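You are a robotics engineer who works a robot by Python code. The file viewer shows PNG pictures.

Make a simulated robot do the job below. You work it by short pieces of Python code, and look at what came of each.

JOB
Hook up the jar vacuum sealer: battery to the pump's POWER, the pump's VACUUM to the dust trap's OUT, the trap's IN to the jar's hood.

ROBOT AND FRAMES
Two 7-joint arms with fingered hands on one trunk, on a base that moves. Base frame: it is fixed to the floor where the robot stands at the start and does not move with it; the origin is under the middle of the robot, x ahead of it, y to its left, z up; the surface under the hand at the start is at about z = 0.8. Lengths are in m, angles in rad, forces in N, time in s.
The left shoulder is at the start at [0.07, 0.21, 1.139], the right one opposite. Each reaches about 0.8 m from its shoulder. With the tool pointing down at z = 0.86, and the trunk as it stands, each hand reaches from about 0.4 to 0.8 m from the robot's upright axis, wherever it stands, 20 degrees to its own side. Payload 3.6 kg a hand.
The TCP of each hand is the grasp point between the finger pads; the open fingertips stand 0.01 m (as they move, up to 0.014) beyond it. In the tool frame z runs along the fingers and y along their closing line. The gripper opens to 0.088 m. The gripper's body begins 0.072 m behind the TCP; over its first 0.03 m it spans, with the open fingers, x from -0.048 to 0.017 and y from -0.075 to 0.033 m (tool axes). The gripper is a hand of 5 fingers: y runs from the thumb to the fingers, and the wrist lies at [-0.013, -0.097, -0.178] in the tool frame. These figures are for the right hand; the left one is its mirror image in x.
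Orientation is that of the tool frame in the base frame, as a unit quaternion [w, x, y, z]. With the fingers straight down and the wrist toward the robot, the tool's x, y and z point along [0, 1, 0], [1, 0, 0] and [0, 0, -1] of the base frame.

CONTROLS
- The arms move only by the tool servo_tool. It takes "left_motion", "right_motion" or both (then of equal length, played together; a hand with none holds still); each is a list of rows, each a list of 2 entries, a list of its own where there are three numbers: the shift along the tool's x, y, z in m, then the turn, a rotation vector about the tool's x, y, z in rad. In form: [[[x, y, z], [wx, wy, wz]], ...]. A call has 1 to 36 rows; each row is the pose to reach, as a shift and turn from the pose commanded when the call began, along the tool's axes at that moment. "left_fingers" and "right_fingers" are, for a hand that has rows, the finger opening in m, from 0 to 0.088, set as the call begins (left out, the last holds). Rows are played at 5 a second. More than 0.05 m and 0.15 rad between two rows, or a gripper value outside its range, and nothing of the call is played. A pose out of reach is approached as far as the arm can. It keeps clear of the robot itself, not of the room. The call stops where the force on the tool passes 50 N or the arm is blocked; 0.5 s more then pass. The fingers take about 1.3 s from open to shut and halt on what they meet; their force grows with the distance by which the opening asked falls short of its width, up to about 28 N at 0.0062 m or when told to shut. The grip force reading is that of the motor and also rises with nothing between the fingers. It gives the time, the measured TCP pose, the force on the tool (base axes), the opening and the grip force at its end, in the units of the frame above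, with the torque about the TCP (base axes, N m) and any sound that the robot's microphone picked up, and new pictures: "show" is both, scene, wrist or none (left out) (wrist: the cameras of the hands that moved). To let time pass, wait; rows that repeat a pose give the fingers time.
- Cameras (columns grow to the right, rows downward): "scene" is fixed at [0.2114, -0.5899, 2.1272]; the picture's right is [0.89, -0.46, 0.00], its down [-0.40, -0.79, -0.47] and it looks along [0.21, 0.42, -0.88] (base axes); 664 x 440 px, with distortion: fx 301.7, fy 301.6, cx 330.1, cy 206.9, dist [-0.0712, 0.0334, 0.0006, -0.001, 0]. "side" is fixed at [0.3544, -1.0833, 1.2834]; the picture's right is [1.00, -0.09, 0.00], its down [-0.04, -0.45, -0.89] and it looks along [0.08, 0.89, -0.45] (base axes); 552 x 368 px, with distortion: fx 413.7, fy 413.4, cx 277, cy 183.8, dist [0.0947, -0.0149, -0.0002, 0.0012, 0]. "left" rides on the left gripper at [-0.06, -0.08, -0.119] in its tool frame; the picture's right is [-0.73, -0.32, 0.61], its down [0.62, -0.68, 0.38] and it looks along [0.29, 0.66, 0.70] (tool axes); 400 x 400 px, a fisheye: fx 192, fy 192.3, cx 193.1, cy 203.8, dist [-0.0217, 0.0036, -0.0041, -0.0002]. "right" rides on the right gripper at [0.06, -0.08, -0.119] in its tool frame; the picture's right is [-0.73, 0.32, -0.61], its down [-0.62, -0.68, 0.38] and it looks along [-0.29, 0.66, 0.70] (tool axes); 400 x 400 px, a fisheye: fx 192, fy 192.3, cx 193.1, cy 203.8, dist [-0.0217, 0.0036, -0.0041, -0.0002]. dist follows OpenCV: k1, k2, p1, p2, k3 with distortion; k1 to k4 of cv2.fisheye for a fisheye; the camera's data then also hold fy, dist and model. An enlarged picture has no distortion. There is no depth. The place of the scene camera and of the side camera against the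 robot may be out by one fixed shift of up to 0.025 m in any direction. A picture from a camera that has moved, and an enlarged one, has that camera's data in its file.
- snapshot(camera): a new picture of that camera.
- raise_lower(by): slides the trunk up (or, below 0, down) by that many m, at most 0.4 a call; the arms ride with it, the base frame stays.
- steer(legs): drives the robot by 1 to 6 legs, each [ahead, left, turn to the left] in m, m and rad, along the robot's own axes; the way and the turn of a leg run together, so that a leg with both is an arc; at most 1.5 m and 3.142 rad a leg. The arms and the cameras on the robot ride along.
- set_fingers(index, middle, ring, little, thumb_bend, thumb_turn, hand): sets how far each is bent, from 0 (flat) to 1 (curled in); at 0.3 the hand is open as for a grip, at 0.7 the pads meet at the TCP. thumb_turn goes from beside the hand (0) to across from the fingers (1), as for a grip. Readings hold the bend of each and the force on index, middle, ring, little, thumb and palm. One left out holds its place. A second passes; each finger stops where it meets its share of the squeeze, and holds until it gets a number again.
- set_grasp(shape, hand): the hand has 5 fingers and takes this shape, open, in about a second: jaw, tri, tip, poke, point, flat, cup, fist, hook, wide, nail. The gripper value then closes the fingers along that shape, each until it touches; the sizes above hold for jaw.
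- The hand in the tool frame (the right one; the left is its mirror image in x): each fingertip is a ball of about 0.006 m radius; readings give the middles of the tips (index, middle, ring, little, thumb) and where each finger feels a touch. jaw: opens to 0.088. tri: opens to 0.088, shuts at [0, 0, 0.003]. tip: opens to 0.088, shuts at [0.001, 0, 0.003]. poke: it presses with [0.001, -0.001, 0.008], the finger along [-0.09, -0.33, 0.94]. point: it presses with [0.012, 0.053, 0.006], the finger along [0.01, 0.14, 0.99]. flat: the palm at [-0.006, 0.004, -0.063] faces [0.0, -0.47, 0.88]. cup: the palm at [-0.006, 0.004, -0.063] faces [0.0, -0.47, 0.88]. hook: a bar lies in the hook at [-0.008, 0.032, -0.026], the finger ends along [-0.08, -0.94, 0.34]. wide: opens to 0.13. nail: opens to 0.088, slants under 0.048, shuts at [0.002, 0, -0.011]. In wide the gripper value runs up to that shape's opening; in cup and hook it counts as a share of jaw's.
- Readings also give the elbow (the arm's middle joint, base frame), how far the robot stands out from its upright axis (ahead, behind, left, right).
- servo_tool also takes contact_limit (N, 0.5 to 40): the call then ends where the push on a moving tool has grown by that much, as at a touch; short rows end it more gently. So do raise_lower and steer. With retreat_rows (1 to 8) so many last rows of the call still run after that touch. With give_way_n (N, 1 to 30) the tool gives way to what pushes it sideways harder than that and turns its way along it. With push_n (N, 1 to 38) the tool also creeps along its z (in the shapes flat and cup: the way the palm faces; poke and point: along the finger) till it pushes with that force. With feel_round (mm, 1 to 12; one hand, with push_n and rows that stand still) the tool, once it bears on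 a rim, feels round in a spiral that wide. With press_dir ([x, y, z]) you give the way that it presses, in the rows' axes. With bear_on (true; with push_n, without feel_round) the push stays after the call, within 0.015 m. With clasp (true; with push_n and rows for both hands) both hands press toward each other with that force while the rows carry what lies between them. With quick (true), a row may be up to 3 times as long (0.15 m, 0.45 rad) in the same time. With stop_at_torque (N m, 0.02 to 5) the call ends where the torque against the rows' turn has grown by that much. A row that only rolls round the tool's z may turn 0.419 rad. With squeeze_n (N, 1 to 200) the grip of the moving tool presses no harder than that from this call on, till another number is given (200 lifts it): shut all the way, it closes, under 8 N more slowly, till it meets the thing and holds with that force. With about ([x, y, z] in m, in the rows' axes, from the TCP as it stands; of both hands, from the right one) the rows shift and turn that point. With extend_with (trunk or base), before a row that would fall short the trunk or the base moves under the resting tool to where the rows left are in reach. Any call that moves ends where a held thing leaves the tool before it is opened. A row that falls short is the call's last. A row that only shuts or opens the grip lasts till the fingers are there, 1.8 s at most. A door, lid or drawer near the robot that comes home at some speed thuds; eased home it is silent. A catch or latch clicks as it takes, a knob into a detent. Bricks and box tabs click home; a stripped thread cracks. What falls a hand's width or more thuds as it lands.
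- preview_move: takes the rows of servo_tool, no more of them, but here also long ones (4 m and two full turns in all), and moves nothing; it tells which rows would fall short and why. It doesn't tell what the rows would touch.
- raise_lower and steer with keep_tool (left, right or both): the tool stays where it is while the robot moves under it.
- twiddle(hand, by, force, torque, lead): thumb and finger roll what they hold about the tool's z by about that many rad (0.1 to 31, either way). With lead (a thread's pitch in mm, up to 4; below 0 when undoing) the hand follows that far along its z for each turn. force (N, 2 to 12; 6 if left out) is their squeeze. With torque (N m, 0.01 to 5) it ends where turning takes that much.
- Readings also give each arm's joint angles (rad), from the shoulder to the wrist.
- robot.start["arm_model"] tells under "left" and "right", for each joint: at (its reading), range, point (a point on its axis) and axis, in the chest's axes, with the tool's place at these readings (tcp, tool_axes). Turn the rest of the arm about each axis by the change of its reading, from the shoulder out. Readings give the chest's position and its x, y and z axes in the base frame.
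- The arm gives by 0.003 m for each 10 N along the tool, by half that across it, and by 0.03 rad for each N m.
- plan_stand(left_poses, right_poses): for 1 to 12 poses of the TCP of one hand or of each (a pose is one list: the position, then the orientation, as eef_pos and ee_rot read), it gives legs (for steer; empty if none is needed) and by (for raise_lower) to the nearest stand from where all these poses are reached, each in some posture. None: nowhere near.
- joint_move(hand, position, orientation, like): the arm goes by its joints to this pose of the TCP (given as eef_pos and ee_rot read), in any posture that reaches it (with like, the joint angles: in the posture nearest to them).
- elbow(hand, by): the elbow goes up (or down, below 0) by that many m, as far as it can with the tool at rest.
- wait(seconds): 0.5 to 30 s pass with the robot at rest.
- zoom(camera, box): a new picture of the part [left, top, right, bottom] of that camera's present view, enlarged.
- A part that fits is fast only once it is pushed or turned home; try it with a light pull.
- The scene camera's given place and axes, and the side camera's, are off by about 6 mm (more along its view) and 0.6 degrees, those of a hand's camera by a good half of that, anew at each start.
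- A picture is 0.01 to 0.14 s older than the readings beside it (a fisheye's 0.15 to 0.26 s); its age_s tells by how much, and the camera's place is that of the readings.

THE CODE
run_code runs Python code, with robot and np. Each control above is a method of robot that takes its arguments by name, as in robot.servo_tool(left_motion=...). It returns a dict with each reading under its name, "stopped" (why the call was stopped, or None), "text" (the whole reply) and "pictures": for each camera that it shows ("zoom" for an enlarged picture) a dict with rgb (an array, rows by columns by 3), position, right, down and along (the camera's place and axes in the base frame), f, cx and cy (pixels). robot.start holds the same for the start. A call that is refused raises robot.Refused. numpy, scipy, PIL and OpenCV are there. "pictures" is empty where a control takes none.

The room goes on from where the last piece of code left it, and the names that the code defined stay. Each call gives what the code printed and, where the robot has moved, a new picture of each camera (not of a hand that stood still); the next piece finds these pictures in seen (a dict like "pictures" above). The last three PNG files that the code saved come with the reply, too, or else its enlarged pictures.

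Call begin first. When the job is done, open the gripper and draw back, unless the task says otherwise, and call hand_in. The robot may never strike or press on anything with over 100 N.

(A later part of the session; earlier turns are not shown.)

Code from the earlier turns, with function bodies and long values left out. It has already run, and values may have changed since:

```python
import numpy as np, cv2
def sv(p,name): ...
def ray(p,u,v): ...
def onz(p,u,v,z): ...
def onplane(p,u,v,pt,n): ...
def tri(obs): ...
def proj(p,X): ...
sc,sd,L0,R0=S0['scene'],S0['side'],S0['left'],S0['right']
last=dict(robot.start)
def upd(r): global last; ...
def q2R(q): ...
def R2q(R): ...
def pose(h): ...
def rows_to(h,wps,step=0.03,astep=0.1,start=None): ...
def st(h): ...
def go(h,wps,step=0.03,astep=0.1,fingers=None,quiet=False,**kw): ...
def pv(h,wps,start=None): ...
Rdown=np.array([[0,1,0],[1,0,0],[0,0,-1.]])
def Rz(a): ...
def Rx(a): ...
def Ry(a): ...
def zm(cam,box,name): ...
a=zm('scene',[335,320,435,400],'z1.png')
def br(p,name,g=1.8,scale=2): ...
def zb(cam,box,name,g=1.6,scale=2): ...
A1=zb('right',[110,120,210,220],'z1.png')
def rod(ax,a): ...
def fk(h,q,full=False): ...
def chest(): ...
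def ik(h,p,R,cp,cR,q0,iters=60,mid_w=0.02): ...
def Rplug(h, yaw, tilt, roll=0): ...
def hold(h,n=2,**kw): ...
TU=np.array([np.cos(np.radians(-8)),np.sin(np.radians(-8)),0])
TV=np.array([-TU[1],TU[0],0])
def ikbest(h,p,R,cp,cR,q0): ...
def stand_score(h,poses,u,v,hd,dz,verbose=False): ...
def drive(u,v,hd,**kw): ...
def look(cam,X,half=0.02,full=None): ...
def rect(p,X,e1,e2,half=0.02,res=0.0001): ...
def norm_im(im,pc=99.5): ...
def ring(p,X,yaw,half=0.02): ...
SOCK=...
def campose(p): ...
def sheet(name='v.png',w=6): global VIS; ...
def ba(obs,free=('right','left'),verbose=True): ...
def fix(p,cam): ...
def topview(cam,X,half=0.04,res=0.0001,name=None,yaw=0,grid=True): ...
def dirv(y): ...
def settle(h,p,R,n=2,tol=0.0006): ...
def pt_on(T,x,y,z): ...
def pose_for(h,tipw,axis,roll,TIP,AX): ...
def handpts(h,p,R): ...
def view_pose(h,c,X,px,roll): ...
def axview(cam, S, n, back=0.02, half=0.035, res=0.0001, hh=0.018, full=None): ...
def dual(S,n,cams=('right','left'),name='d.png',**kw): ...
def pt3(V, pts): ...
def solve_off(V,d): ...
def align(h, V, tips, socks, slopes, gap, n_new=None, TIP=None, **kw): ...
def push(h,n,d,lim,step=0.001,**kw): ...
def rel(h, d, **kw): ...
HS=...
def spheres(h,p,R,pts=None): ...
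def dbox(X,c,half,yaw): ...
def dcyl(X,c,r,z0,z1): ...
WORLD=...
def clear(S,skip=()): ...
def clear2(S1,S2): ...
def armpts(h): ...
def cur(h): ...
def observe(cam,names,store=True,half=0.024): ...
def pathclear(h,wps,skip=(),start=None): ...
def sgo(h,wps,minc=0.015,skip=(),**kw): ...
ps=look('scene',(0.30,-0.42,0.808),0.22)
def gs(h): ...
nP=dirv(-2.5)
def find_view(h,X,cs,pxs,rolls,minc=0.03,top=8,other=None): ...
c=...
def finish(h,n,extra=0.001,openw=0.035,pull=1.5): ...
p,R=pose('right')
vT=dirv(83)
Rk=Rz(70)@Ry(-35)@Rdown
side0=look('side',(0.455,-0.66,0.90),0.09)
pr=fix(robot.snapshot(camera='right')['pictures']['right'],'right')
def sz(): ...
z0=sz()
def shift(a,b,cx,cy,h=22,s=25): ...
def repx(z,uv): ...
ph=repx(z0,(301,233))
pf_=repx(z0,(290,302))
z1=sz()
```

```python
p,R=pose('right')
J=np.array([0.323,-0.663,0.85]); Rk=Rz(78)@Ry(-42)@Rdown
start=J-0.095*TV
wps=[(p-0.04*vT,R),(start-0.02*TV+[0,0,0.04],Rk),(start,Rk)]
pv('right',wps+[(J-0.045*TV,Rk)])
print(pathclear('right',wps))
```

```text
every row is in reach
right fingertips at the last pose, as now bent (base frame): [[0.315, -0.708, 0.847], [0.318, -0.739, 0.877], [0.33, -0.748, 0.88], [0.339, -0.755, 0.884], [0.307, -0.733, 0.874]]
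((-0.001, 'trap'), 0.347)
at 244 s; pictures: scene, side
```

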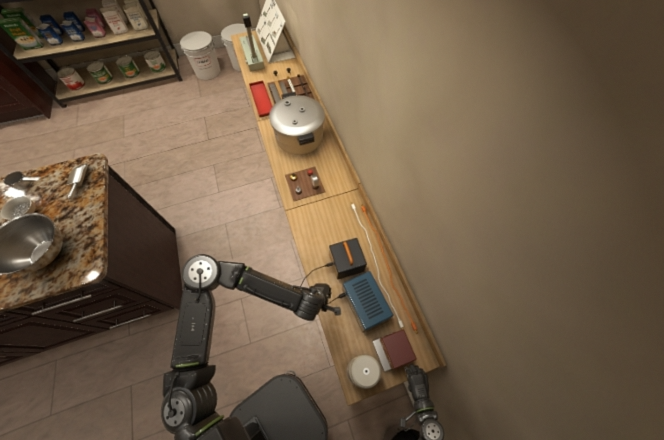

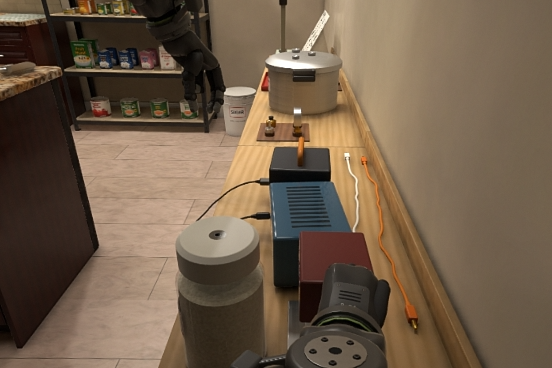

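```python
go('right',wps[0],step=0.01,quiet=True)
sgo('right',wps[1:],step=0.02,astep=0.06,minc=0.012); upd(robot.wait(seconds=0.5))
r=push('right',TV,0.045,1.5,step=0.003); gs('right'); st('right')
def sz(): return robot.zoom(camera='side',box=[160,200,290,320])['pictures']['zoom']
z0=sz(); sv(z0,'z1.png')
pr=fix(robot.snapshot(camera='right')['pictures']['right'],'right'); br(pr,'z2.png')
```

```text
right pos [0.3107, -0.7574, 0.8483] q [0.038, 0.096, 0.929, 0.355] F [-0.7, 0.1, -0.2] M [-0.01, 0.0, -0.01] w 0.0 gf 0.1 
   j [0.22, 0.653, -0.731, 1.403, 2.379, -0.716, -1.915] elb [0.0573, -1.0899, 1.0439] ff [0.1, 0.0, 0.0, 0.1, 0.0, 0.0] t 248.2
  clr (0.017, 'jar') 0.354 now (0.017, 'jar') []
STOPPED stopped in row 12 (right hand): the force on the tool changed by as much as was asked; the commanded pose now lies on the row's line, as far along as the tool got
moved 0.0288 F [0.1, -2.3, -0.3] Fn -2.3 M [0.12, 0.05, -0.02] gf 0.1 []
  w 0.0 gf 0.1 ff [0.0, 2.1, 0.0, 0.1, 0.1, 0.0] 
  tips [[0.0012, -0.001, 0.0022], [-0.0066, -0.0041, -0.0396], [0.0045, -0.003, -0.0351]] 
  touch [None, [-0.007, 0.0317, -0.0205], None, None, None]
right pos [0.3159, -0.7291, 0.8495] q [0.038, 0.096, 0.929, 0.356] F [0.1, -2.3, -0.3] M [0.12, 0.05, -0.02] w 0.0 gf 0.1 
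   j [0.255, 0.597, -0.761, 1.393, 2.33, -0.672, -1.874] elb [0.066, -1.0707, 1.0361] ff [0.0, 2.1, 0.0, 0.1, 0.1, 0.0] t 251.6
at 252 s; pictures: scene, right, side, z1.png, z2.png
```

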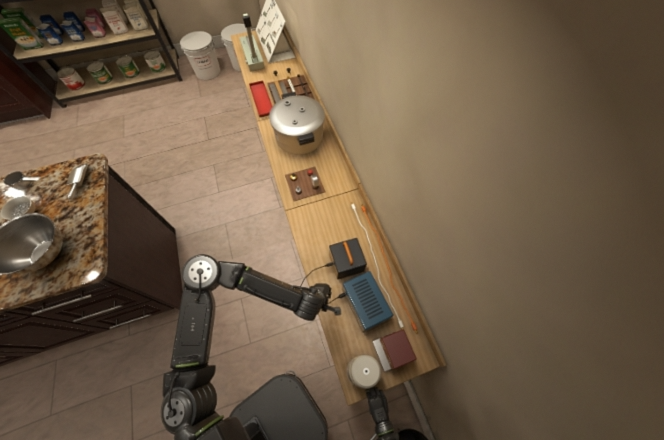

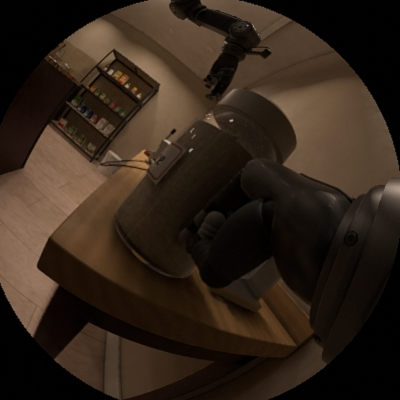

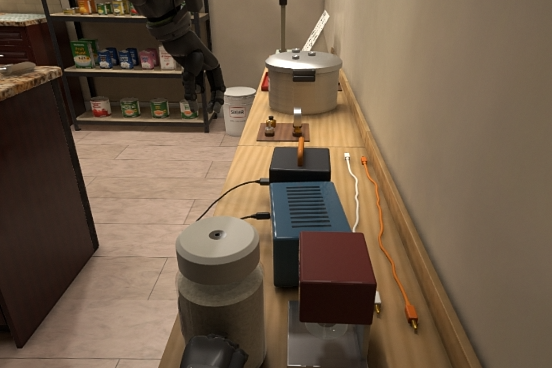

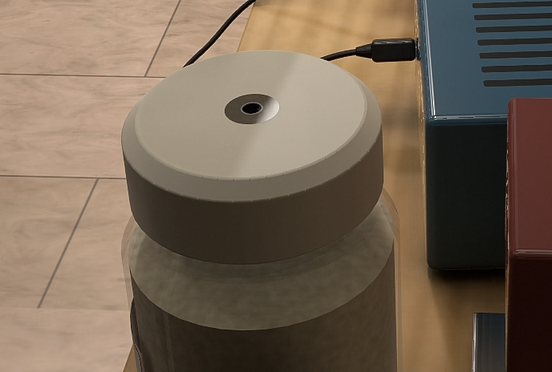

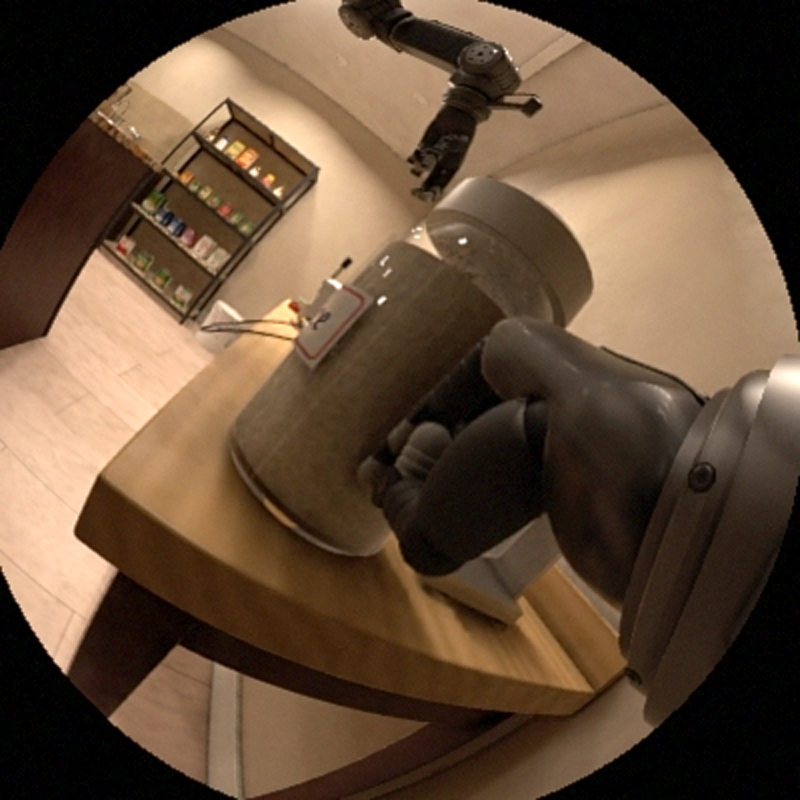

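```python
for i in range(10):
    rel('right',0.0015*TV,rest=3); z1=sz()
    s1=shift(z0,z1,252,108); F=-np.array(last['right_force'])@TV
    print('   F',round(F,1),'hood',s1,last['right_finger forces'])
    if F>16 or abs(s1[1])>=3: break
sv(z1,'z2.png')
rel('right',-0.02*TV,step=0.001); z1=sz(); print(shift(z0,z1,252,108))
```

```text
rel moved [-0.0003 -0.0002  0.0001] F [1.2, -4.6, 1.4] None []
   F 4.4 hood (0, 0) [0.0, 4.6, 0.0, 0.0, 0.1, 0.1]
rel moved [-0.001   0.0014  0.0007] F [0.6, -4.6, 0.4] None []
   F 4.5 hood (0, 0) [0.0, 5.4, 0.0, 0.0, 0.0, 0.1]
rel moved [ 0.0005 -0.0002  0.0001] F [-0.2, -6.4, -0.3] None []
   F 6.4 hood (0, -2) [0.0, 6.4, 0.0, 0.1, 0.1, 0.0]
rel moved [-0.001   0.0008 -0.0011] F [-1.0, -6.3, -0.5] None []
   F 6.4 hood (0, -3) [0.1, 6.7, 0.0, 0.1, 0.0, 0.0]
rel moved [-0.0021 -0.0151  0.0003] F [0.6, 0.0, -0.3] None []
(0, -3)
at 261 s; pictures: scene, right, side, z2.png
```

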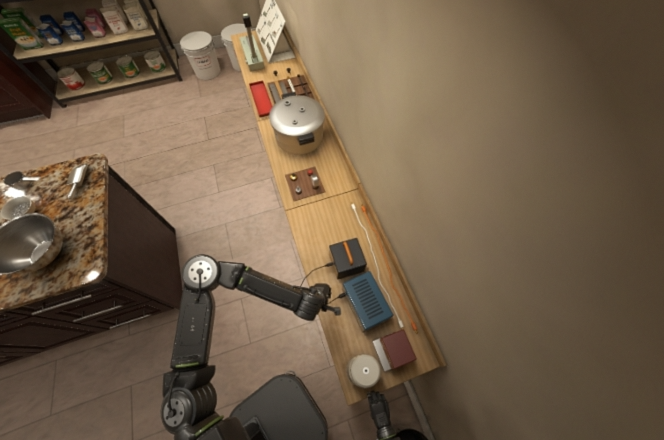

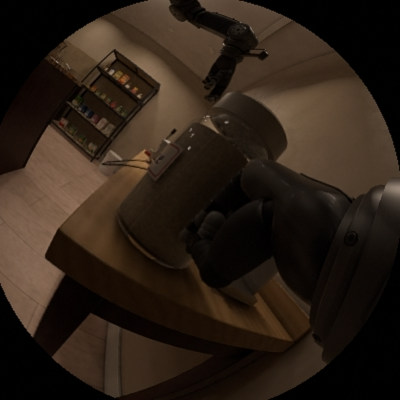

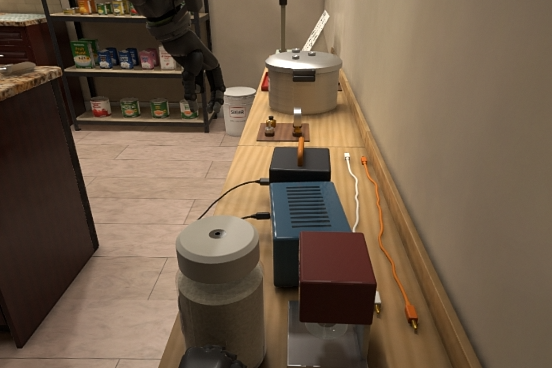

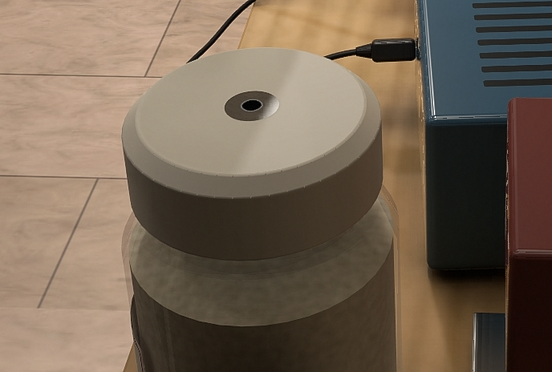

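```python
p,R=pose('right')
go('right',(p-0.03*TV,R),step=0.01,quiet=True)
p,R=pose('right')
sgo('right',[(p+[0,-0.02,0.12],R),((0.30,-0.80,1.08),Rz(30)@Rdown)],step=0.025); upd(robot.set_grasp(shape='tri',hand='right')); hold('right',5,fingers=0.03)
upd(robot.wait(seconds=0.5))
Tc=topview('right',np.array([0.36,-0.68,0.801]),half=0.2,res=0.0005,name='t1.png',yaw=-8)
pr=fix(robot.snapshot(camera='right')['pictures']['right'],'right'); br(pr,'z2.png')
```

```text
right pos [0.3016, -0.8, 1.0818] q [0.001, 0.501, 0.866, 0.002] F [0.7, -0.4, 0.0] M [0.02, -0.01, 0.01] w 0.0 gf 0.1 
   j [1.011, 0.974, -1.063, 2.381, 0.853, -1.415, 0.932] elb [0.1659, -1.1429, 1.1942] ff [0.0, 0.1, 0.0, 0.0, 0.0, 0.0] t 265.8
  clr (0.034, 'jar') 0.284 now (0.096, 'jar') []
at 270 s; pictures: scene, right, side, t1.png, z2.png
```

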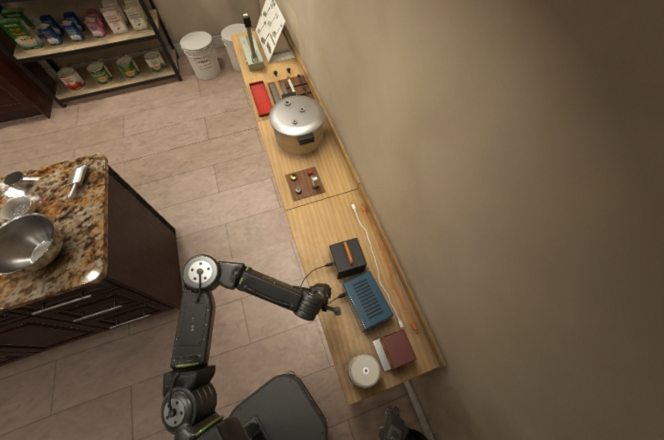

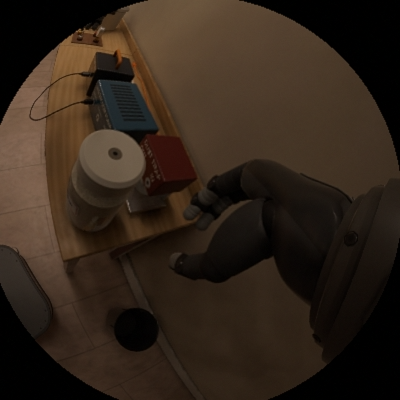

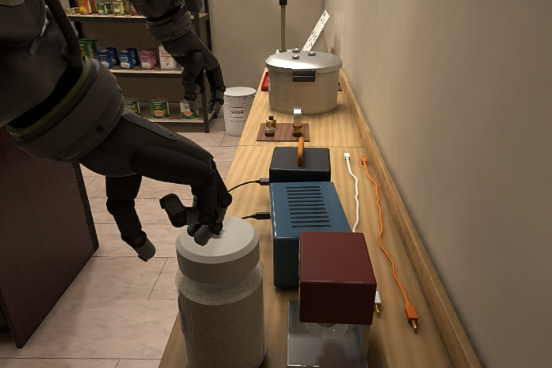

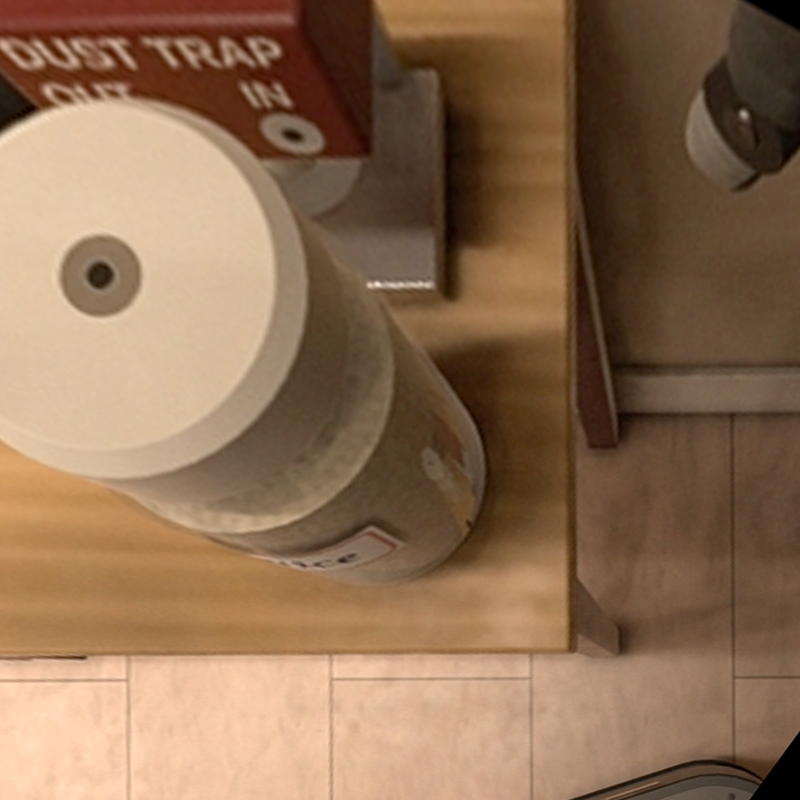

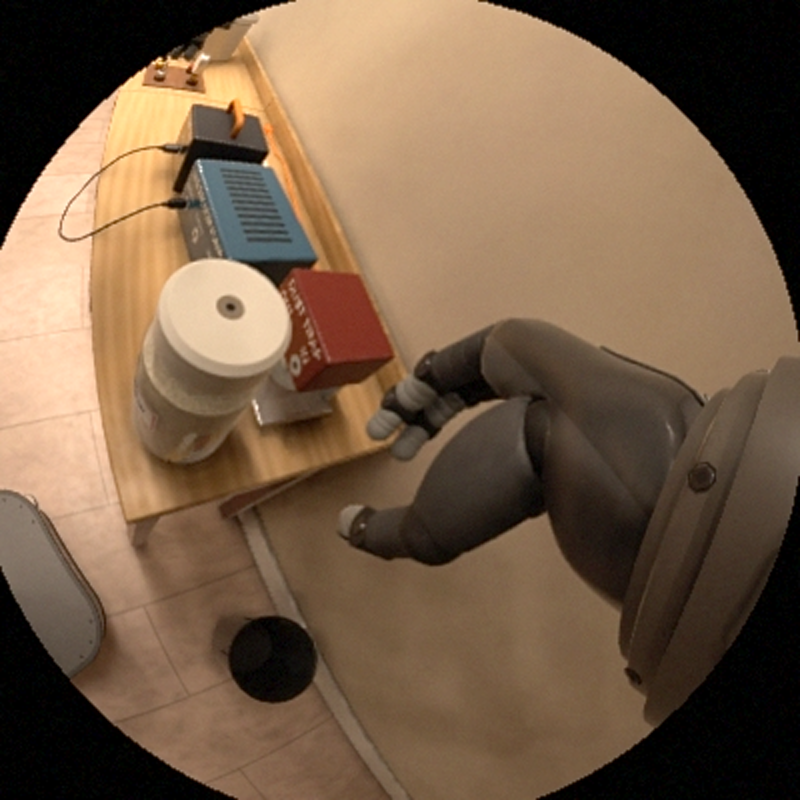

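```python
uv=lambda X:np.array([np.array(X)@TU,np.array(X)@TV]).round(4)
f=Tc[1]
print('corner',uv(f(568,650)),'jar bottom',uv(f(487,475)),uv(f(385,584)),'plate FR',uv(f(440,291)),'plate BR',uv(pt_on(Tc,435,70,0.812)))
hood=tri([(Tc[0],*proj(Tc[0],f(100,275))),(fix(A1,'right'),638,686),(fix(c,'right'),228,200)]) if False else None
print('hood',pt_on(Tc,100,275,1.0),uv(pt_on(Tc,100,275,1.0)))
SOCK['IN'][0]=SOCK['OUT'][0]-0.06*dirv(82.5); print('IN',SOCK['IN'][0],uv(SOCK['IN'][0]),pt_on(Tc,292,133,0.9027))
nT=dirv(-7.5)
def plugpose(h,S,n,gap,roll,tilt=8,L=0.032):
    yaw=np.degrees(np.arctan2(n[1],n[0])); R=Rplug(h,yaw,tilt,roll)
    return np.array(S)-(gap+L)*n-0.002*R[:,2],R
def jarclear(S,u,v): 
    c=u*TU+v*TV; return float((dcyl(S[:,:3],c[:2],0.055,0.8,1.001)-S[:,3]).min())
HS2=HS.copy()
for (u,v) in [(0.412,-0.611),(0.39,-0.64),(0.385,-0.655),(0.375,-0.665),(0.385,-0.575),(0.385,-0.55)]:
    print('jar',u,v,'disp',round(np.hypot(u-0.412,v+0.611),3))
    for sn in('OUT','IN'):
        for h,rolls in(('left',(-20,-35,-50,-70,-90)),('right',(-30,0,30,50,70,90))):
            row=[]
            for ro in rolls:
                S=spheres(h,*plugpose(h,SOCK[sn][0],nT,0.006,ro)); S2=spheres(h,*plugpose(h,SOCK[sn][0],nT,-0.016,ro))
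                oth=SOCK['OUT'][0]-np.outer(np.linspace(0,0.06,8),nT)
                co=(np.linalg.norm(S2[:,None,:3]-oth[None],axis=2).min(1)-S2[:,3]-0.009).min() if sn=='IN' else 0
                row.append('%d: %.0f/%.0f'%(ro,1000*jarclear(S,u,v),1000*co))
            print('   ',sn,h,' | '.join(row))
```

```text
corner [ 0.3259 -0.7075] jar bottom [ 0.4134 -0.667 ] [ 0.3589 -0.616 ] plate FR [ 0.5054 -0.6435] plate BR [ 0.6075 -0.6442]
hood [ 0.3228 -0.6656  1.    ] [ 0.4123 -0.6142]
IN [ 0.4225 -0.6843  0.9027] [ 0.5136 -0.6189] [ 0.4237 -0.6824  0.9027]
jar 0.412 -0.611 disp 0.0
    OUT left -20: -23/0 | -35: -8/0 | -50: 13/0 | -70: 16/0 | -90: 14/0
    OUT right -30: -9/0 | 0: -29/0 | 30: -47/0 | 50: -51/0 | 70: -48/0 | 90: -47/0
    IN left -20: -46/10 | -35: -36/6 | -50: -30/-2 | -70: -30/-19 | -90: -33/-13
    IN right -30: -47/1 | 0: -43/20 | 30: -28/29 | 50: -24/34 | 70: -15/40 | 90: -19/46
jar 0.39 -0.64 disp 0.036
    OUT left -20: 5/0 | -35: 27/0 | -50: 48/0 | -70: 51/0 | -90: 50/0
    OUT right -30: 27/0 | 0: 8/0 | 30: -12/0 | 50: -26/0 | 70: -33/0 | 90: -30/0
    IN left -20: -23/10 | -35: -20/6 | -50: -3/-2 | -70: 6/-19 | -90: 3/-13
    IN right -30: -16/1 | 0: -25/20 | 30: -27/29 | 50: -27/34 | 70: -18/40 | 90: -20/46
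jar 0.385 -0.655 disp 0.052
    OUT left -20: 20/0 | -35: 43/0 | -50: 61/0 | -70: 65/0 | -90: 64/0
    OUT right -30: 43/0 | 0: 23/0 | 30: 2/0 | 50: -16/0 | 70: -28/0 | 90: -27/0
    IN left -20: -21/10 | -35: -7/6 | -50: 12/-2 | -70: 21/-19 | -90: 18/-13
    IN right -30: -4/1 | 0: -17/20 | 30: -24/29 | 50: -26/34 | 70: -17/40 | 90: -16/46
jar 0.375 -0.665 disp 0.065
    OUT left -20: 34/0 | -35: 56/0 | -50: 76/0 | -70: 79/0 | -90: 78/0
    OUT right -30: 56/0 | 0: 37/0 | 30: 16/0 | 50: -2/0 | 70: -22/0 | 90: -21/0
    IN left -20: -7/10 | -35: 8/6 | -50: 26/-2 | -70: 35/-19 | -90: 32/-13
    IN right -30: 10/1 | 0: -4/20 | 30: -13/29 | 50: -17/34 | 70: -12/40 | 90: -9/46
jar 0.385 -0.575 disp 0.045
    OUT left -20: -23/0 | -35: -19/0 | -50: -4/0 | -70: 5/0 | -90: 2/0
    OUT right -30: -14/0 | 0: -21/0 | 30: -22/0 | 50: -21/0 | 70: -12/0 | 90: -14/0
    IN left -20: -20/10 | -35: -25/6 | -50: -26/-2 | -70: -22/-19 | -90: -20/-13
    IN right -30: -25/1 | 0: -26/20 | 30: -6/29 | 50: 20/34 | 70: 30/40 | 90: 26/46
jar 0.385 -0.55 disp 0.067
    OUT left -20: -24/0 | -35: -23/0 | -50: -19/0 | -70: -10/0 | -90: -12/0
    OUT right -30: -21/0 | 0: -25/0 | 30: -22/0 | 50: -7/0 | 70: 2/0 | 90: -1/0
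    IN left -20: -10/10 | -35: -17/6 | -50: -25/-2 | -70: -27/-19 | -90: -25/-13
    IN right -30: -25/1 | 0: -21/20 | 30: 13/29 | 50: 42/34 | 70: 48/40 | 90: 46/46
at 270 s; pictures: none, as the robot has not moved
```

```python
WORLD['trap']=lambda X:np.minimum(dbox(X,(0.471,-0.6605,0.918),(0.0445,0.056,0.034),-7.5),dbox(X,(0.472,-0.6605,0.843),(0.056,0.06,0.042),-7.5)+np.where(X[:,2]>0.83,0.02,0))
WORLD['pump']=lambda X:dbox(X,(0.4695,-0.450,0.85),(0.065,0.1,0.051),-2.5)
for (u,v) in [(0.412,-0.614),(0.385,-0.625),(0.382,-0.61),(0.382,-0.595),(0.385,-0.58)]:
    print('jar',u,v,'disp',round(np.hypot(u-0.412,v+0.615),3))
    for sn,rolls in(('OUT',(-20,-30,-40,-50,-60)),('IN',(50,60,70,80,90))):
        row=[]
        for ro in rolls:
            S=spheres('right',*plugpose('right',SOCK[sn][0],nT,0.006,ro)); S2=spheres('right',*plugpose('right',SOCK[sn][0],nT,-0.016,ro))
            c_=clear(S2,('jar','trap'))
            row.append('%d: %.0f (%s %.0f)'%(ro,1000*jarclear(S,u,v),c_[1],c_[0]*1000))
        print('   ',sn,' | '.join(row))
for v in(0.2,0.1,0.0,-0.1):
  for hd in(-8,-30):
    for dz in(0.0,0.1,):
        poses=[plugpose('right',SOCK['OUT'][0],nT,0.0,-30),plugpose('right',SOCK['OUT'][0],nT,0.0,-42),plugpose('right',SOCK['VAC'][0],nP,0.0,20),((0.655,-0.02,0.81),Rplug('right',87,8)),((0.42,-0.08,0.81),Rplug('right',70,8))]
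        print(v,hd,dz,stand_score('right',poses,-0.0,v,hd,dz).round(2))
```

```text
jar 0.412 -0.614 disp 0.001
    OUT -20: -12 (pump 26) | -30: -6 (pump 15) | -40: 0 (pump 4) | -50: 6 (pump -11) | -60: 10 (pump -45)
    IN 50: -27 (table 80) | 60: -17 (table 79) | 70: -18 (table 73) | 80: -19 (table 69) | 90: -21 (table 65)
jar 0.385 -0.625 disp 0.029
    OUT -20: 12 (pump 26) | -30: 17 (pump 15) | -40: 22 (pump 4) | -50: 27 (pump -11) | -60: 32 (pump -45)
    IN 50: -16 (table 80) | 60: -7 (table 79) | 70: -7 (table 73) | 80: -8 (table 69) | 90: -9 (table 65)
jar 0.382 -0.61 disp 0.03
    OUT -20: 3 (pump 26) | -30: 7 (pump 15) | -40: 12 (pump 4) | -50: 16 (pump -11) | -60: 21 (pump -45)
    IN 50: -5 (table 80) | 60: 5 (table 79) | 70: 4 (table 73) | 80: 3 (table 69) | 90: 1 (table 65)
jar 0.382 -0.595 disp 0.036
    OUT -20: -6 (pump 26) | -30: -2 (pump 15) | -40: 1 (pump 4) | -50: 5 (pump -11) | -60: 9 (pump -45)
    IN 50: 6 (table 80) | 60: 15 (table 79) | 70: 15 (table 73) | 80: 14 (table 69) | 90: 12 (table 65)
jar 0.385 -0.58 disp 0.044
    OUT -20: -16 (pump 26) | -30: -12 (pump 15) | -40: -10 (pump 4) | -50: -6 (pump -11) | -60: -3 (pump -45)
    IN 50: 16 (table 80) | 60: 26 (table 79) | 70: 25 (table 73) | 80: 24 (table 69) | 90: 22 (table 65)
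0.2 -8 0.0 [0.37 0.26 0.41 0.74 0.23]
0.2 -8 0.1 [0.53 0.42 0.64 0.82 0.45]
0.2 -30 0.0 [-4492641.14        0.22        0.42        0.18        0.47]
0.2 -30 0.1 [ -1.    -1.    -1.    -1.   -10.41]
0.1 -8 0.0 [ 0.06 -0.05  0.29  0.69  0.22]
0.1 -8 0.1 [0.19 0.06 0.56 0.58 0.26]
0.1 -30 0.0 [ 0.2   0.09  0.4  -1.   -0.34]
0.1 -30 0.1 [ 0.2   0.48  0.21 -1.    0.24]
0.0 -8 0.0 [-0.14 -0.24  0.2   0.41  0.22]
0.0 -8 0.1 [-0.03 -0.15  0.44  0.14  0.2 ]
0.0 -30 0.0 [ 0.03 -0.08  0.35 -1.    0.29]
0.0 -30 0.1 [-0.05  0.32  0.02 -1.   -7.51]
-0.1 -8 0.0 [-0.21 -0.3   0.17 -1.   -1.51]
-0.1 -8 0.1 [-0.14 -0.24  0.33 -1.   -4.69]
-0.1 -30 0.0 [-0.05 -0.16  0.31 -1.   -0.86]
-0.1 -30 0.1 [  0.16   0.17  -0.09  -1.   -11.29]
at 270 s; pictures: none, as the robot has not moved
```

```python
def Rside(a,down=0):
    z=dirv(a)*np.cos(np.radians(down))-np.array([0,0,1.])*np.sin(np.radians(down)); y=dirv(a-90); x=np.cross(y,z)
    return np.array([x,y,z]).T
J0=0.412*TU-0.6145*TV
JAR=J0.copy(); WORLD['jar']=lambda X:dcyl(X,JAR[:2],0.056,0.8,1.001)
aj=55; Rj=Rside(aj,6); print(Rj)
pre=JAR+[0,0,0.875]-0.10*dirv(aj)
p,R=pose('right')
wps=[((0.27,-0.84,1.04),Rside(65,45)),(pre+[0,0,0.03],Rj),(pre,Rj)]
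pv('right',wps+[(JAR+[0,0,0.875]+0.008*dirv(aj),Rj)])
print(pathclear('right',wps))
```

```text
[[ 0.06    0.8192  0.5704]
 [ 0.0856 -0.5736  0.8147]
 [ 0.9945  0.     -0.1045]]
right hand would fall short: row 1, 2, 4 (row 1: joint 4 at its end (1 is at the shoulder); short by 0.037 m and 0.681 rad; another posture of the arm reaches the last pose; with extend_with the robot looks for a place from which the rows are in reach)
right fingertips at the last pose, as now bent (base frame): [[0.345, -0.67, 0.881], [0.344, -0.671, 0.867], [0.293, -0.696, 0.858], [0.288, -0.702, 0.849], [0.309, -0.646, 0.874]]
((0.036, 'jar'), 0.288)
at 270 s; pictures: scene, side
```

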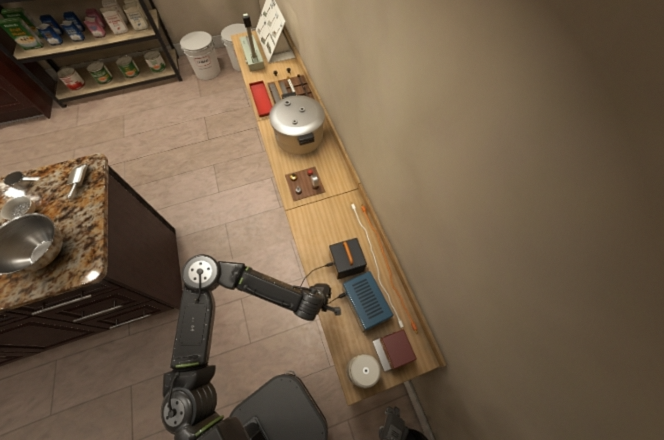

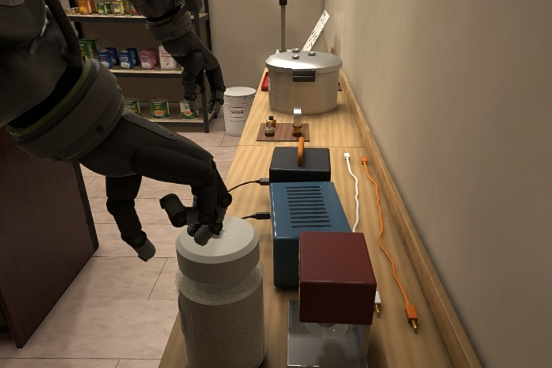

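```python
poses=[((0.27,-0.84,1.04),Rside(65,45)),(pre+[0,0,0.03],Rj),(pre,Rj),(JAR+[0,0,0.875]+0.008*dirv(aj),Rj)]
for u in(-0.04,-0.15,-0.22):
    for dz in(0.05,0.15):
        print(u,dz,stand_score('right',poses,u,-0.76,10,dz,verbose=(dz==0.15)).round(2))
```

```text
-0.04 0.05 [-0.25  0.31  0.41  0.38]
   [ 0.27 -0.84  1.04] mg -0.09 [ 0.72  1.27 -1.38  2.61 -0.06 -1.21  2.48] elb [ 0.09 -1.21  1.21] wr [ 0.13 -0.92  1.16]
   [ 0.265 -0.748  0.905] mg -0.36 [-0.23  0.48 -0.79  1.83 -1.57 -0.72  3.36] elb [-0.06 -1.07  1.01] wr [ 0.08 -0.84  0.91]
   [ 0.265 -0.748  0.875] mg -0.49 [-0.11  0.52 -0.96  1.7  -1.58 -0.85  3.49] elb [-0.03 -1.07  1.01] wr [ 0.08 -0.84  0.88]
   [ 0.327 -0.659  0.875] mg -0.39 [ 0.05  0.22 -0.89  1.44 -1.57 -0.72  3.4 ] elb [-0.   -0.98  0.99] wr [ 0.15 -0.75  0.88]
-0.04 0.15 [-0.09 -0.36 -0.49 -0.39]
-0.15 0.05 [0.14 0.52 0.59 0.43]
   [ 0.27 -0.84  1.04] mg 0.25 [ 0.79  1.21 -1.2   2.27  0.23 -0.95  2.28] elb [-0.   -1.18  1.2 ] wr [ 0.13 -0.92  1.16]
   [ 0.265 -0.748  0.905] mg -0.38 [-0.09  0.34 -0.52  1.62 -1.57 -0.39  3.38] elb [-0.14 -1.01  0.99] wr [ 0.08 -0.84  0.91]
   [ 0.265 -0.748  0.875] mg -0.58 [ 0.05  0.45 -0.79  1.49 -1.57 -0.61  3.58] elb [-0.1  -1.03  1.01] wr [ 0.08 -0.84  0.88]
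   [ 0.327 -0.659  0.875] mg -0.58 [ 0.3   0.19 -0.86  1.14 -1.57 -0.59  3.58] elb [-0.04 -0.94  1.  ] wr [ 0.15 -0.75  0.88]
-0.15 0.15 [ 0.25 -0.38 -0.58 -0.58]
-0.22 0.05 [0.41 0.69 0.63 0.41]
   [ 0.27 -0.84  1.04] mg 0.50 [ 0.84  1.11 -1.14  2.01  0.39 -0.83  2.09] elb [-0.05 -1.15  1.19] wr [ 0.13 -0.92  1.16]
   [ 0.265 -0.748  0.905] mg -0.50 [ 0.12  0.35 -0.56  1.42 -1.57 -0.35  3.5 ] elb [-0.15 -1.    1.  ] wr [ 0.08 -0.84  0.91]
   [ 0.265 -0.748  0.875] mg -0.73 [ 0.26  0.44 -0.86  1.28 -1.57 -0.56  3.73] elb [-0.11 -1.01  1.02] wr [ 0.08 -0.84  0.88]
   [ 0.327 -0.659  0.875] mg -0.87 [ 0.56  0.16 -1.04  0.81 -1.58 -0.6   3.87] elb [-0.04 -0.91  1.04] wr [ 0.15 -0.75  0.88]
-0.22 0.15 [ 0.5  -0.5  -0.73 -0.87]
at 270 s; pictures: none, as the robot has not moved
```

```python
drive(-0.16,-0.76,10)
r=upd(robot.raise_lower(by=-0.07)); st('right'); print(last['chest position'])
cp,cR=chest()
far=pre-0.04*dirv(aj)+[0,0,0.06]
q,mg,pts=ikbest('right',far,Rj,cp,cR,np.array([0.3,0.5,-0.6,1.6,1.5,0.5,0.2])); print(q,mg)
wps=[((0.24,-0.86,1.0),Rz(50)@Ry(-40)@Rdown),(far,Rj),(pre,Rj)]
pv('right',wps+[(JAR+[0,0,0.875]+0.008*dirv(aj),Rj)]); print(pathclear('right',wps))
```

```text
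drive None [-0.2626, -0.7274, 0.171] want [-0.2642 -0.7303] 0.17453292519943295 [0.542, 0.267, 0.53, 0.52]
right pos [0.1866, -0.7906, 1.0131] q [-0.001, 0.501, 0.866, 0.0] F [0.1, 0.2, 0.0] M [0.01, -0.03, -0.02] w 0.0309 gf 0.1 
   j [1.009, 0.969, -1.059, 2.377, 0.86, -1.422, 0.927] elb [0.0504, -1.1297, 1.1271] ff [0.0, 0.0, 0.0, 0.0, 0.0, 0.0] t 273.0
[-0.2602, -0.7278, 1.2197]
[-0.1365  0.5986 -0.5229  2.061   2.2153  0.5522 -0.2641] 0.45228385327146103
every row is in reach
right fingertips at the last pose, as now bent (base frame): [[0.347, -0.668, 0.88], [0.346, -0.669, 0.866], [0.295, -0.695, 0.857], [0.291, -0.7, 0.848], [0.311, -0.645, 0.873]]
((0.036, 'jar'), 0.288)
at 273 s; pictures: scene, right, left, side
```

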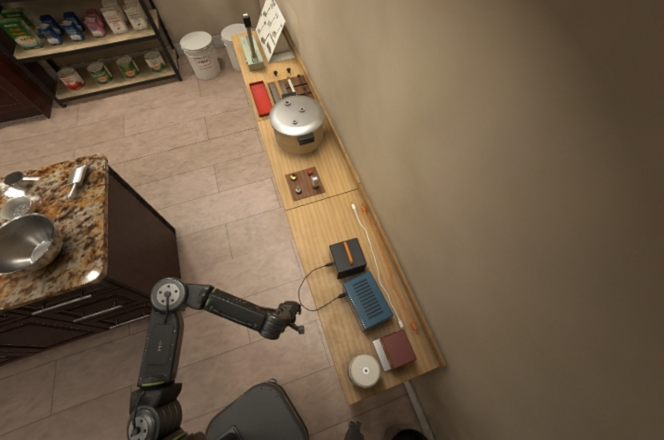

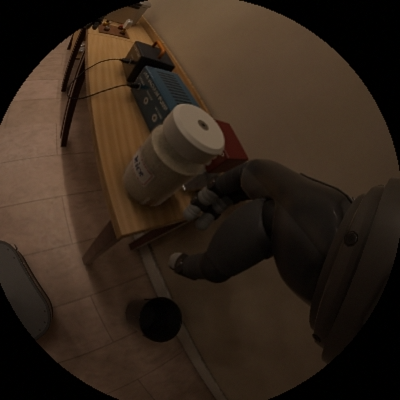

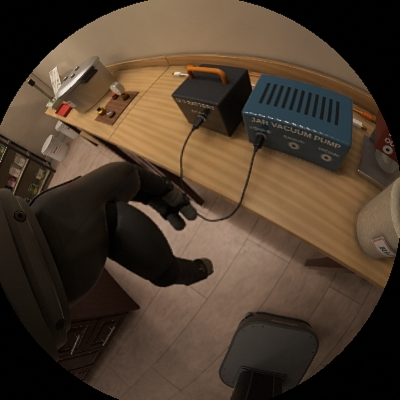

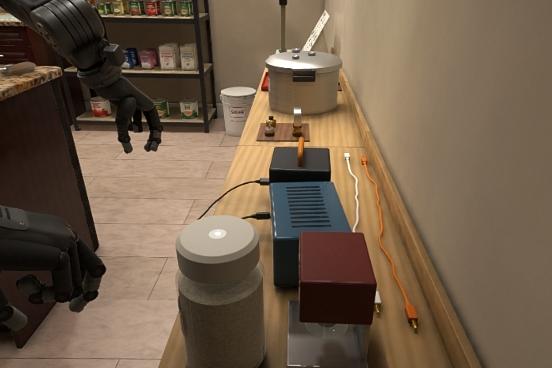

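```python
sgo('right',wps[:2],step=0.02,astep=0.09)
upd(robot.set_grasp(shape='wide',hand='right')); hold('right',4,fingers=0.13,squeeze_n=200); print(last['right_fingertips'],last['right_width'])
sgo('right',(pre,Rj),step=0.015); settle('right',pre,Rj); upd(robot.wait(seconds=0.5))
pr=fix(robot.snapshot(camera='right')['pictures']['right'],'right'); br(pr,'z1.png')
ps=look('scene',(0.29,-0.70,0.9),0.16); br(ps,'z2.png',1.2,1.5)
```

```text
right pos [0.2425, -0.7802, 0.9333] q [-0.31, 0.66, 0.345, 0.591] F [0.3, 0.0, 0.1] M [0.0, -0.03, 0.0] w 0.0309 gf 0.0 
   j [-0.304, 0.101, -0.112, 2.065, 0.056, -0.265, 1.515] elb [-0.2161, -0.963, 0.9171] ff [0.0, 0.0, 0.0, 0.0, 0.0, 0.0] t 280.1
  clr (0.075, 'jar') 0.288 now (0.075, 'jar') []
[[0.006, 0.0701, -0.012], [-0.0096, 0.07, -0.011], [-0.0231, 0.0716, -0.0141], [-0.0392, 0.0667, -0.0335], [0.0008, -0.0709, -0.013]] 0.1297
right pos [0.2664, -0.7481, 0.8755] q [-0.309, 0.659, 0.342, 0.594] F [-0.1, -0.1, -0.6] M [-0.02, -0.01, -0.02] w 0.1297 gf 0.1 
   j [-0.209, 0.0, -0.138, 1.777, 0.014, -0.079, 1.466] elb [-0.194, -0.923, 0.9119] ff [0.0, 0.0, 0.0, 0.0, 0.1, 0.0] t 283.6
  clr (0.036, 'jar') 0.337 now (0.036, 'jar') []
at 285 s; pictures: scene, right, side, z1.png, z2.png
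```

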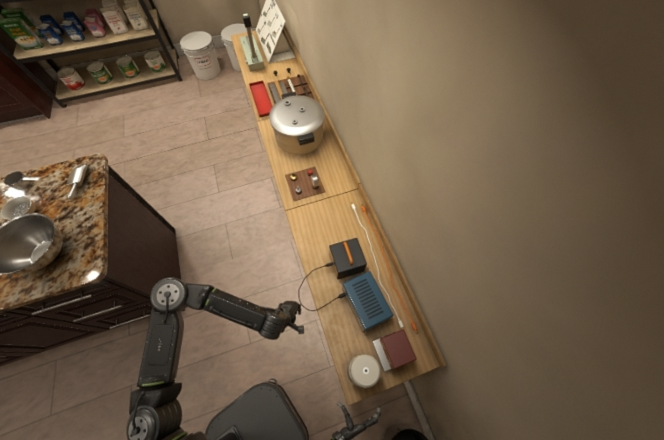

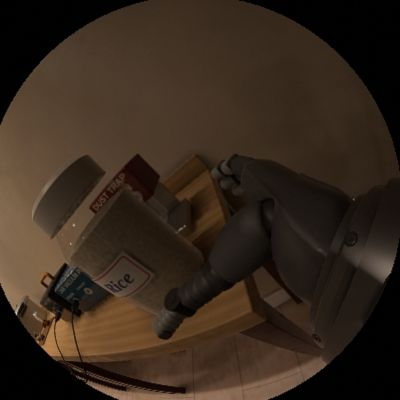

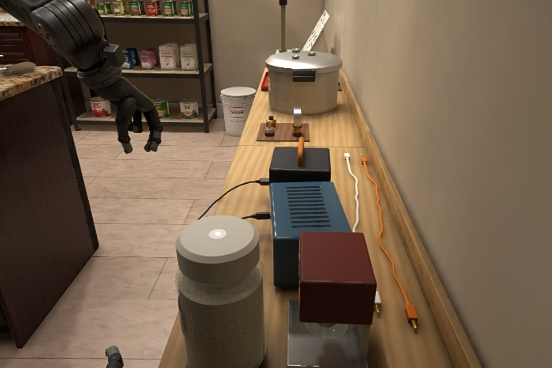

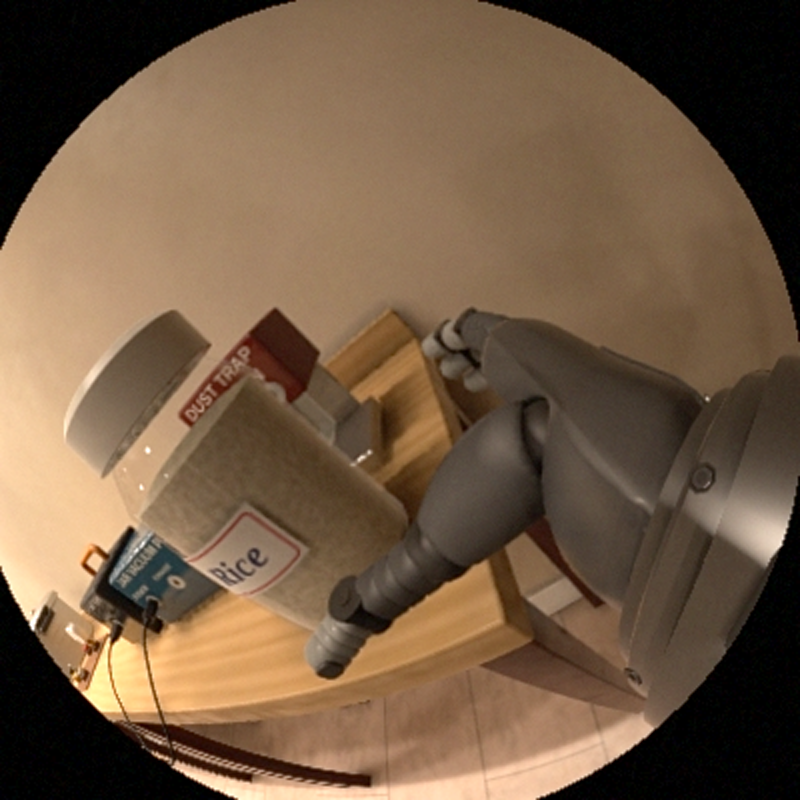

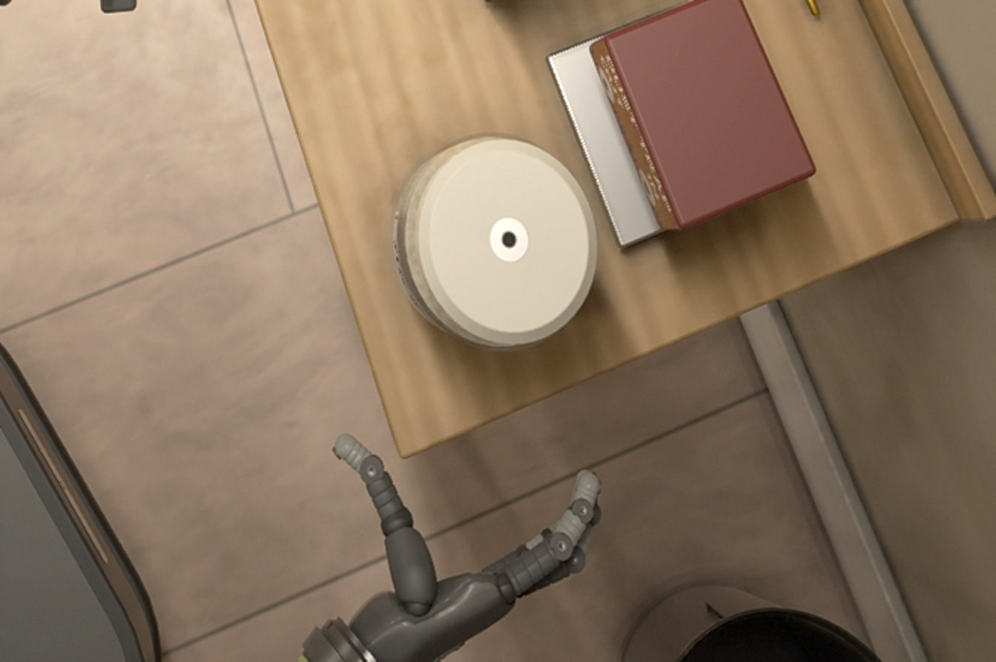

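```python
def hood_scene(guess=None):
    g=np.array(guess if guess is not None else JAR)+[-0.013,0.003,0]; g[2]=1.0
    p=look('scene',g,0.07); im,f=rect(p,g,[0,-1,0],[-1,0,0],0.035,0.00025)
    gr=cv2.GaussianBlur(im.astype(np.float32).mean(2),(0,0),2)
    yy,xx=np.mgrid[-24:25,-24:25]; T=(np.hypot(xx,yy)>13).astype(np.float32)
    M=cv2.matchTemplate(gr,T,cv2.TM_CCOEFF); iy,ix=np.unravel_index(M.argmax(),M.shape)
    return f(ix+24,iy+24)
H0=onz(a,230,278,1.0)
print('jar moved (u,v)',uv(hood_scene()-H0))
p,R=pose('right')
go('right',(p+0.065*dirv(aj),R),step=0.01,contact_limit=2)
r=push('right',dirv(aj),0.05,1.8,step=0.002); gs('right')
p,R=pose('right'); print('jar in tool',R.T@(JAR+[0,0,p[2]]-p))
print('jar moved (u,v)',uv(hood_scene()-H0))
ps=look('scene',(0.29,-0.68,0.9),0.12); br(ps,'z2.png',1.2,1.5)
```

```text
jar moved (u,v) [-0.0003  0.0027]
right pos [0.3041, -0.6938, 0.8748] q [-0.309, 0.66, 0.343, 0.593] F [0.0, -0.4, 0.2] M [0.0, 0.0, -0.03] w 0.1297 gf 0.1 
   j [-0.061, -0.129, -0.152, 1.607, -0.234, -0.079, 1.606] elb [-0.1564, -0.8802, 0.9132] ff [0.0, 0.1, 0.1, 0.0, 0.0, 0.0] t 288.0
STOPPED stopped in row 19 (right hand): the force on the tool changed by as much as was asked; the commanded pose now lies on the row's line, as far along as the tool got
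moved 0.0319 F [-1.1, 0.4, 1.6] Fn -0.3 M [0.02, 0.02, -0.04] gf 0.0 []
  w 0.1296 gf 0.0 ff [0.1, 0.0, 0.0, 0.0, 1.3, 0.0] 
  tips [[0.006, 0.0701, -0.012], [-0.0096, 0.07, -0.011], [-0.0003, -0.0712, -0.013]] 
  touch [None, None, None, None, [-0.0021, -0.0399, -0.0313]]
jar in tool [0.0002 0.0009 0.0015]
jar moved (u,v) [-0.0003  0.0027]
at 292 s; pictures: scene, right, side, z2.png
```

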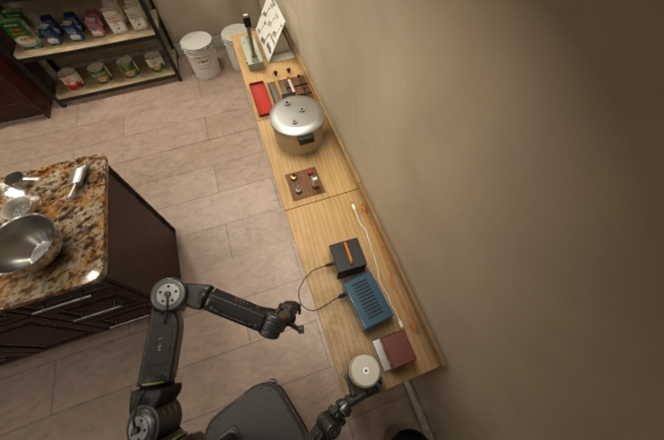

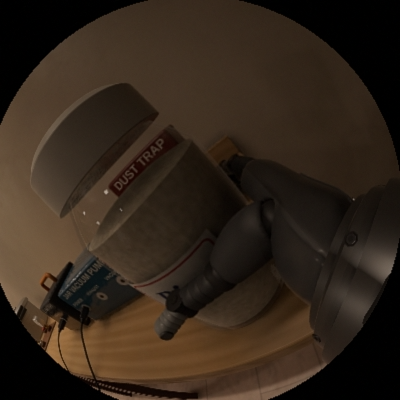

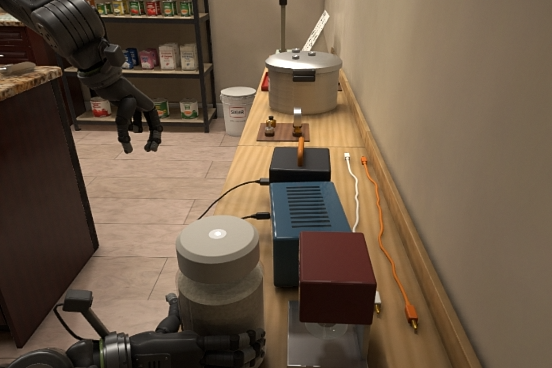

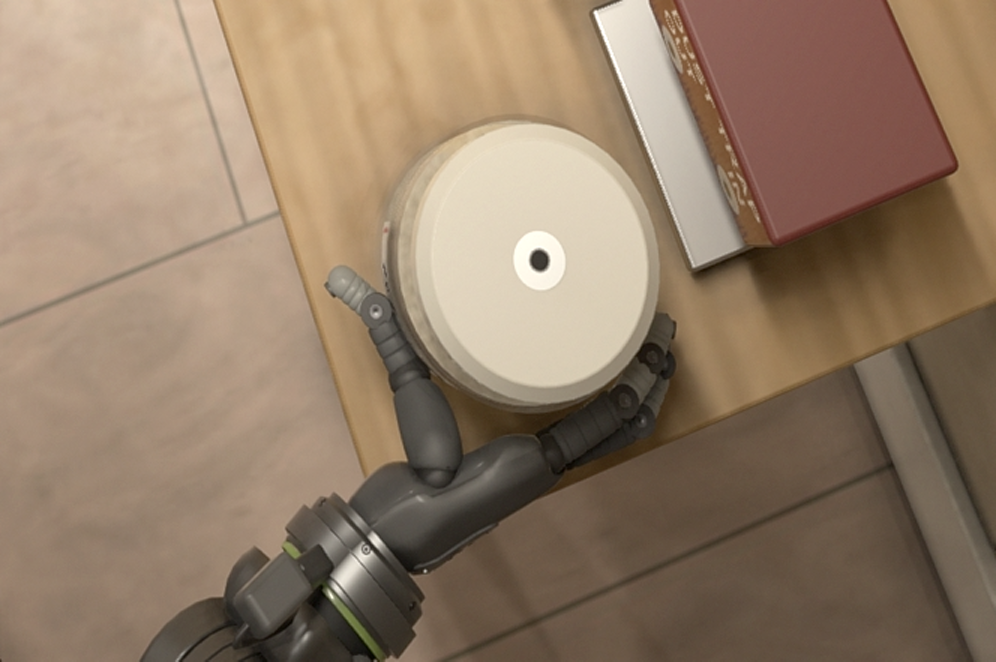

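```python
hold('right',6,fingers=0.09,squeeze_n=12); gs('right'); st('right')
print('jar moved (u,v)',uv(hood_scene()-H0))
dj=-0.68*TU-0.73*TV
rel('right',0.01*dj,step=0.001); gs('right')
print('jar moved (u,v)',uv(hood_scene()-H0))
ps=look('scene',(0.29,-0.68,0.9),0.12); br(ps,'z2.png',1.2,1.5)
```

```text
w 0.1127 gf 5.6 ff [3.1, 1.8, 0.9, 1.2, 2.9, 0.0] 
  tips [[0.0047, 0.0588, -0.0036], [-0.0087, 0.0592, -0.0027], [-0.0001, -0.0648, -0.0081]] 
  touch [[0.0051, 0.0555, -0.0023], [-0.0086, 0.0554, 0.0005], [-0.0235, 0.0527, -0.0022], [-0.0358, 0.0456, -0.0199], [-0.0024, -0.0417, -0.0286]]
right pos [0.3213, -0.6696, 0.8778] q [-0.306, 0.661, 0.341, 0.594] F [0.5, -6.0, 2.1] M [-0.06, 0.02, -0.11] w 0.1127 gf 5.6 
   j [0.024, -0.141, -0.201, 1.513, -0.876, -0.108, 2.251] elb [-0.133, -0.871, 0.9154] ff [3.1, 1.8, 0.9, 1.2, 2.9, 0.0] t 294.1
jar moved (u,v) [-0.0003  0.0027]
rel moved [-0.0052 -0.0058 -0.0009] F [3.2, -2.0, 0.0] stopped in row 12 (right hand): the held thing left the tool; the commanded pose is now the measured one []
  w 0.1108 gf 5.2 ff [1.9, 1.1, 0.9, 0.0, 0.1, 0.0] 
  tips [[0.0062, 0.0585, -0.0025], [-0.0096, 0.0571, -0.001], [0.0002, -0.0613, -0.0055]] 
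  touch [[0.0058, 0.0535, -0.0012], [-0.0102, 0.0539, 0.001], [-0.0226, 0.0514, -0.0007], None, None]
jar moved (u,v) [-0.0006  0.0029]
at 297 s; pictures: scene, right, side, z2.png
```

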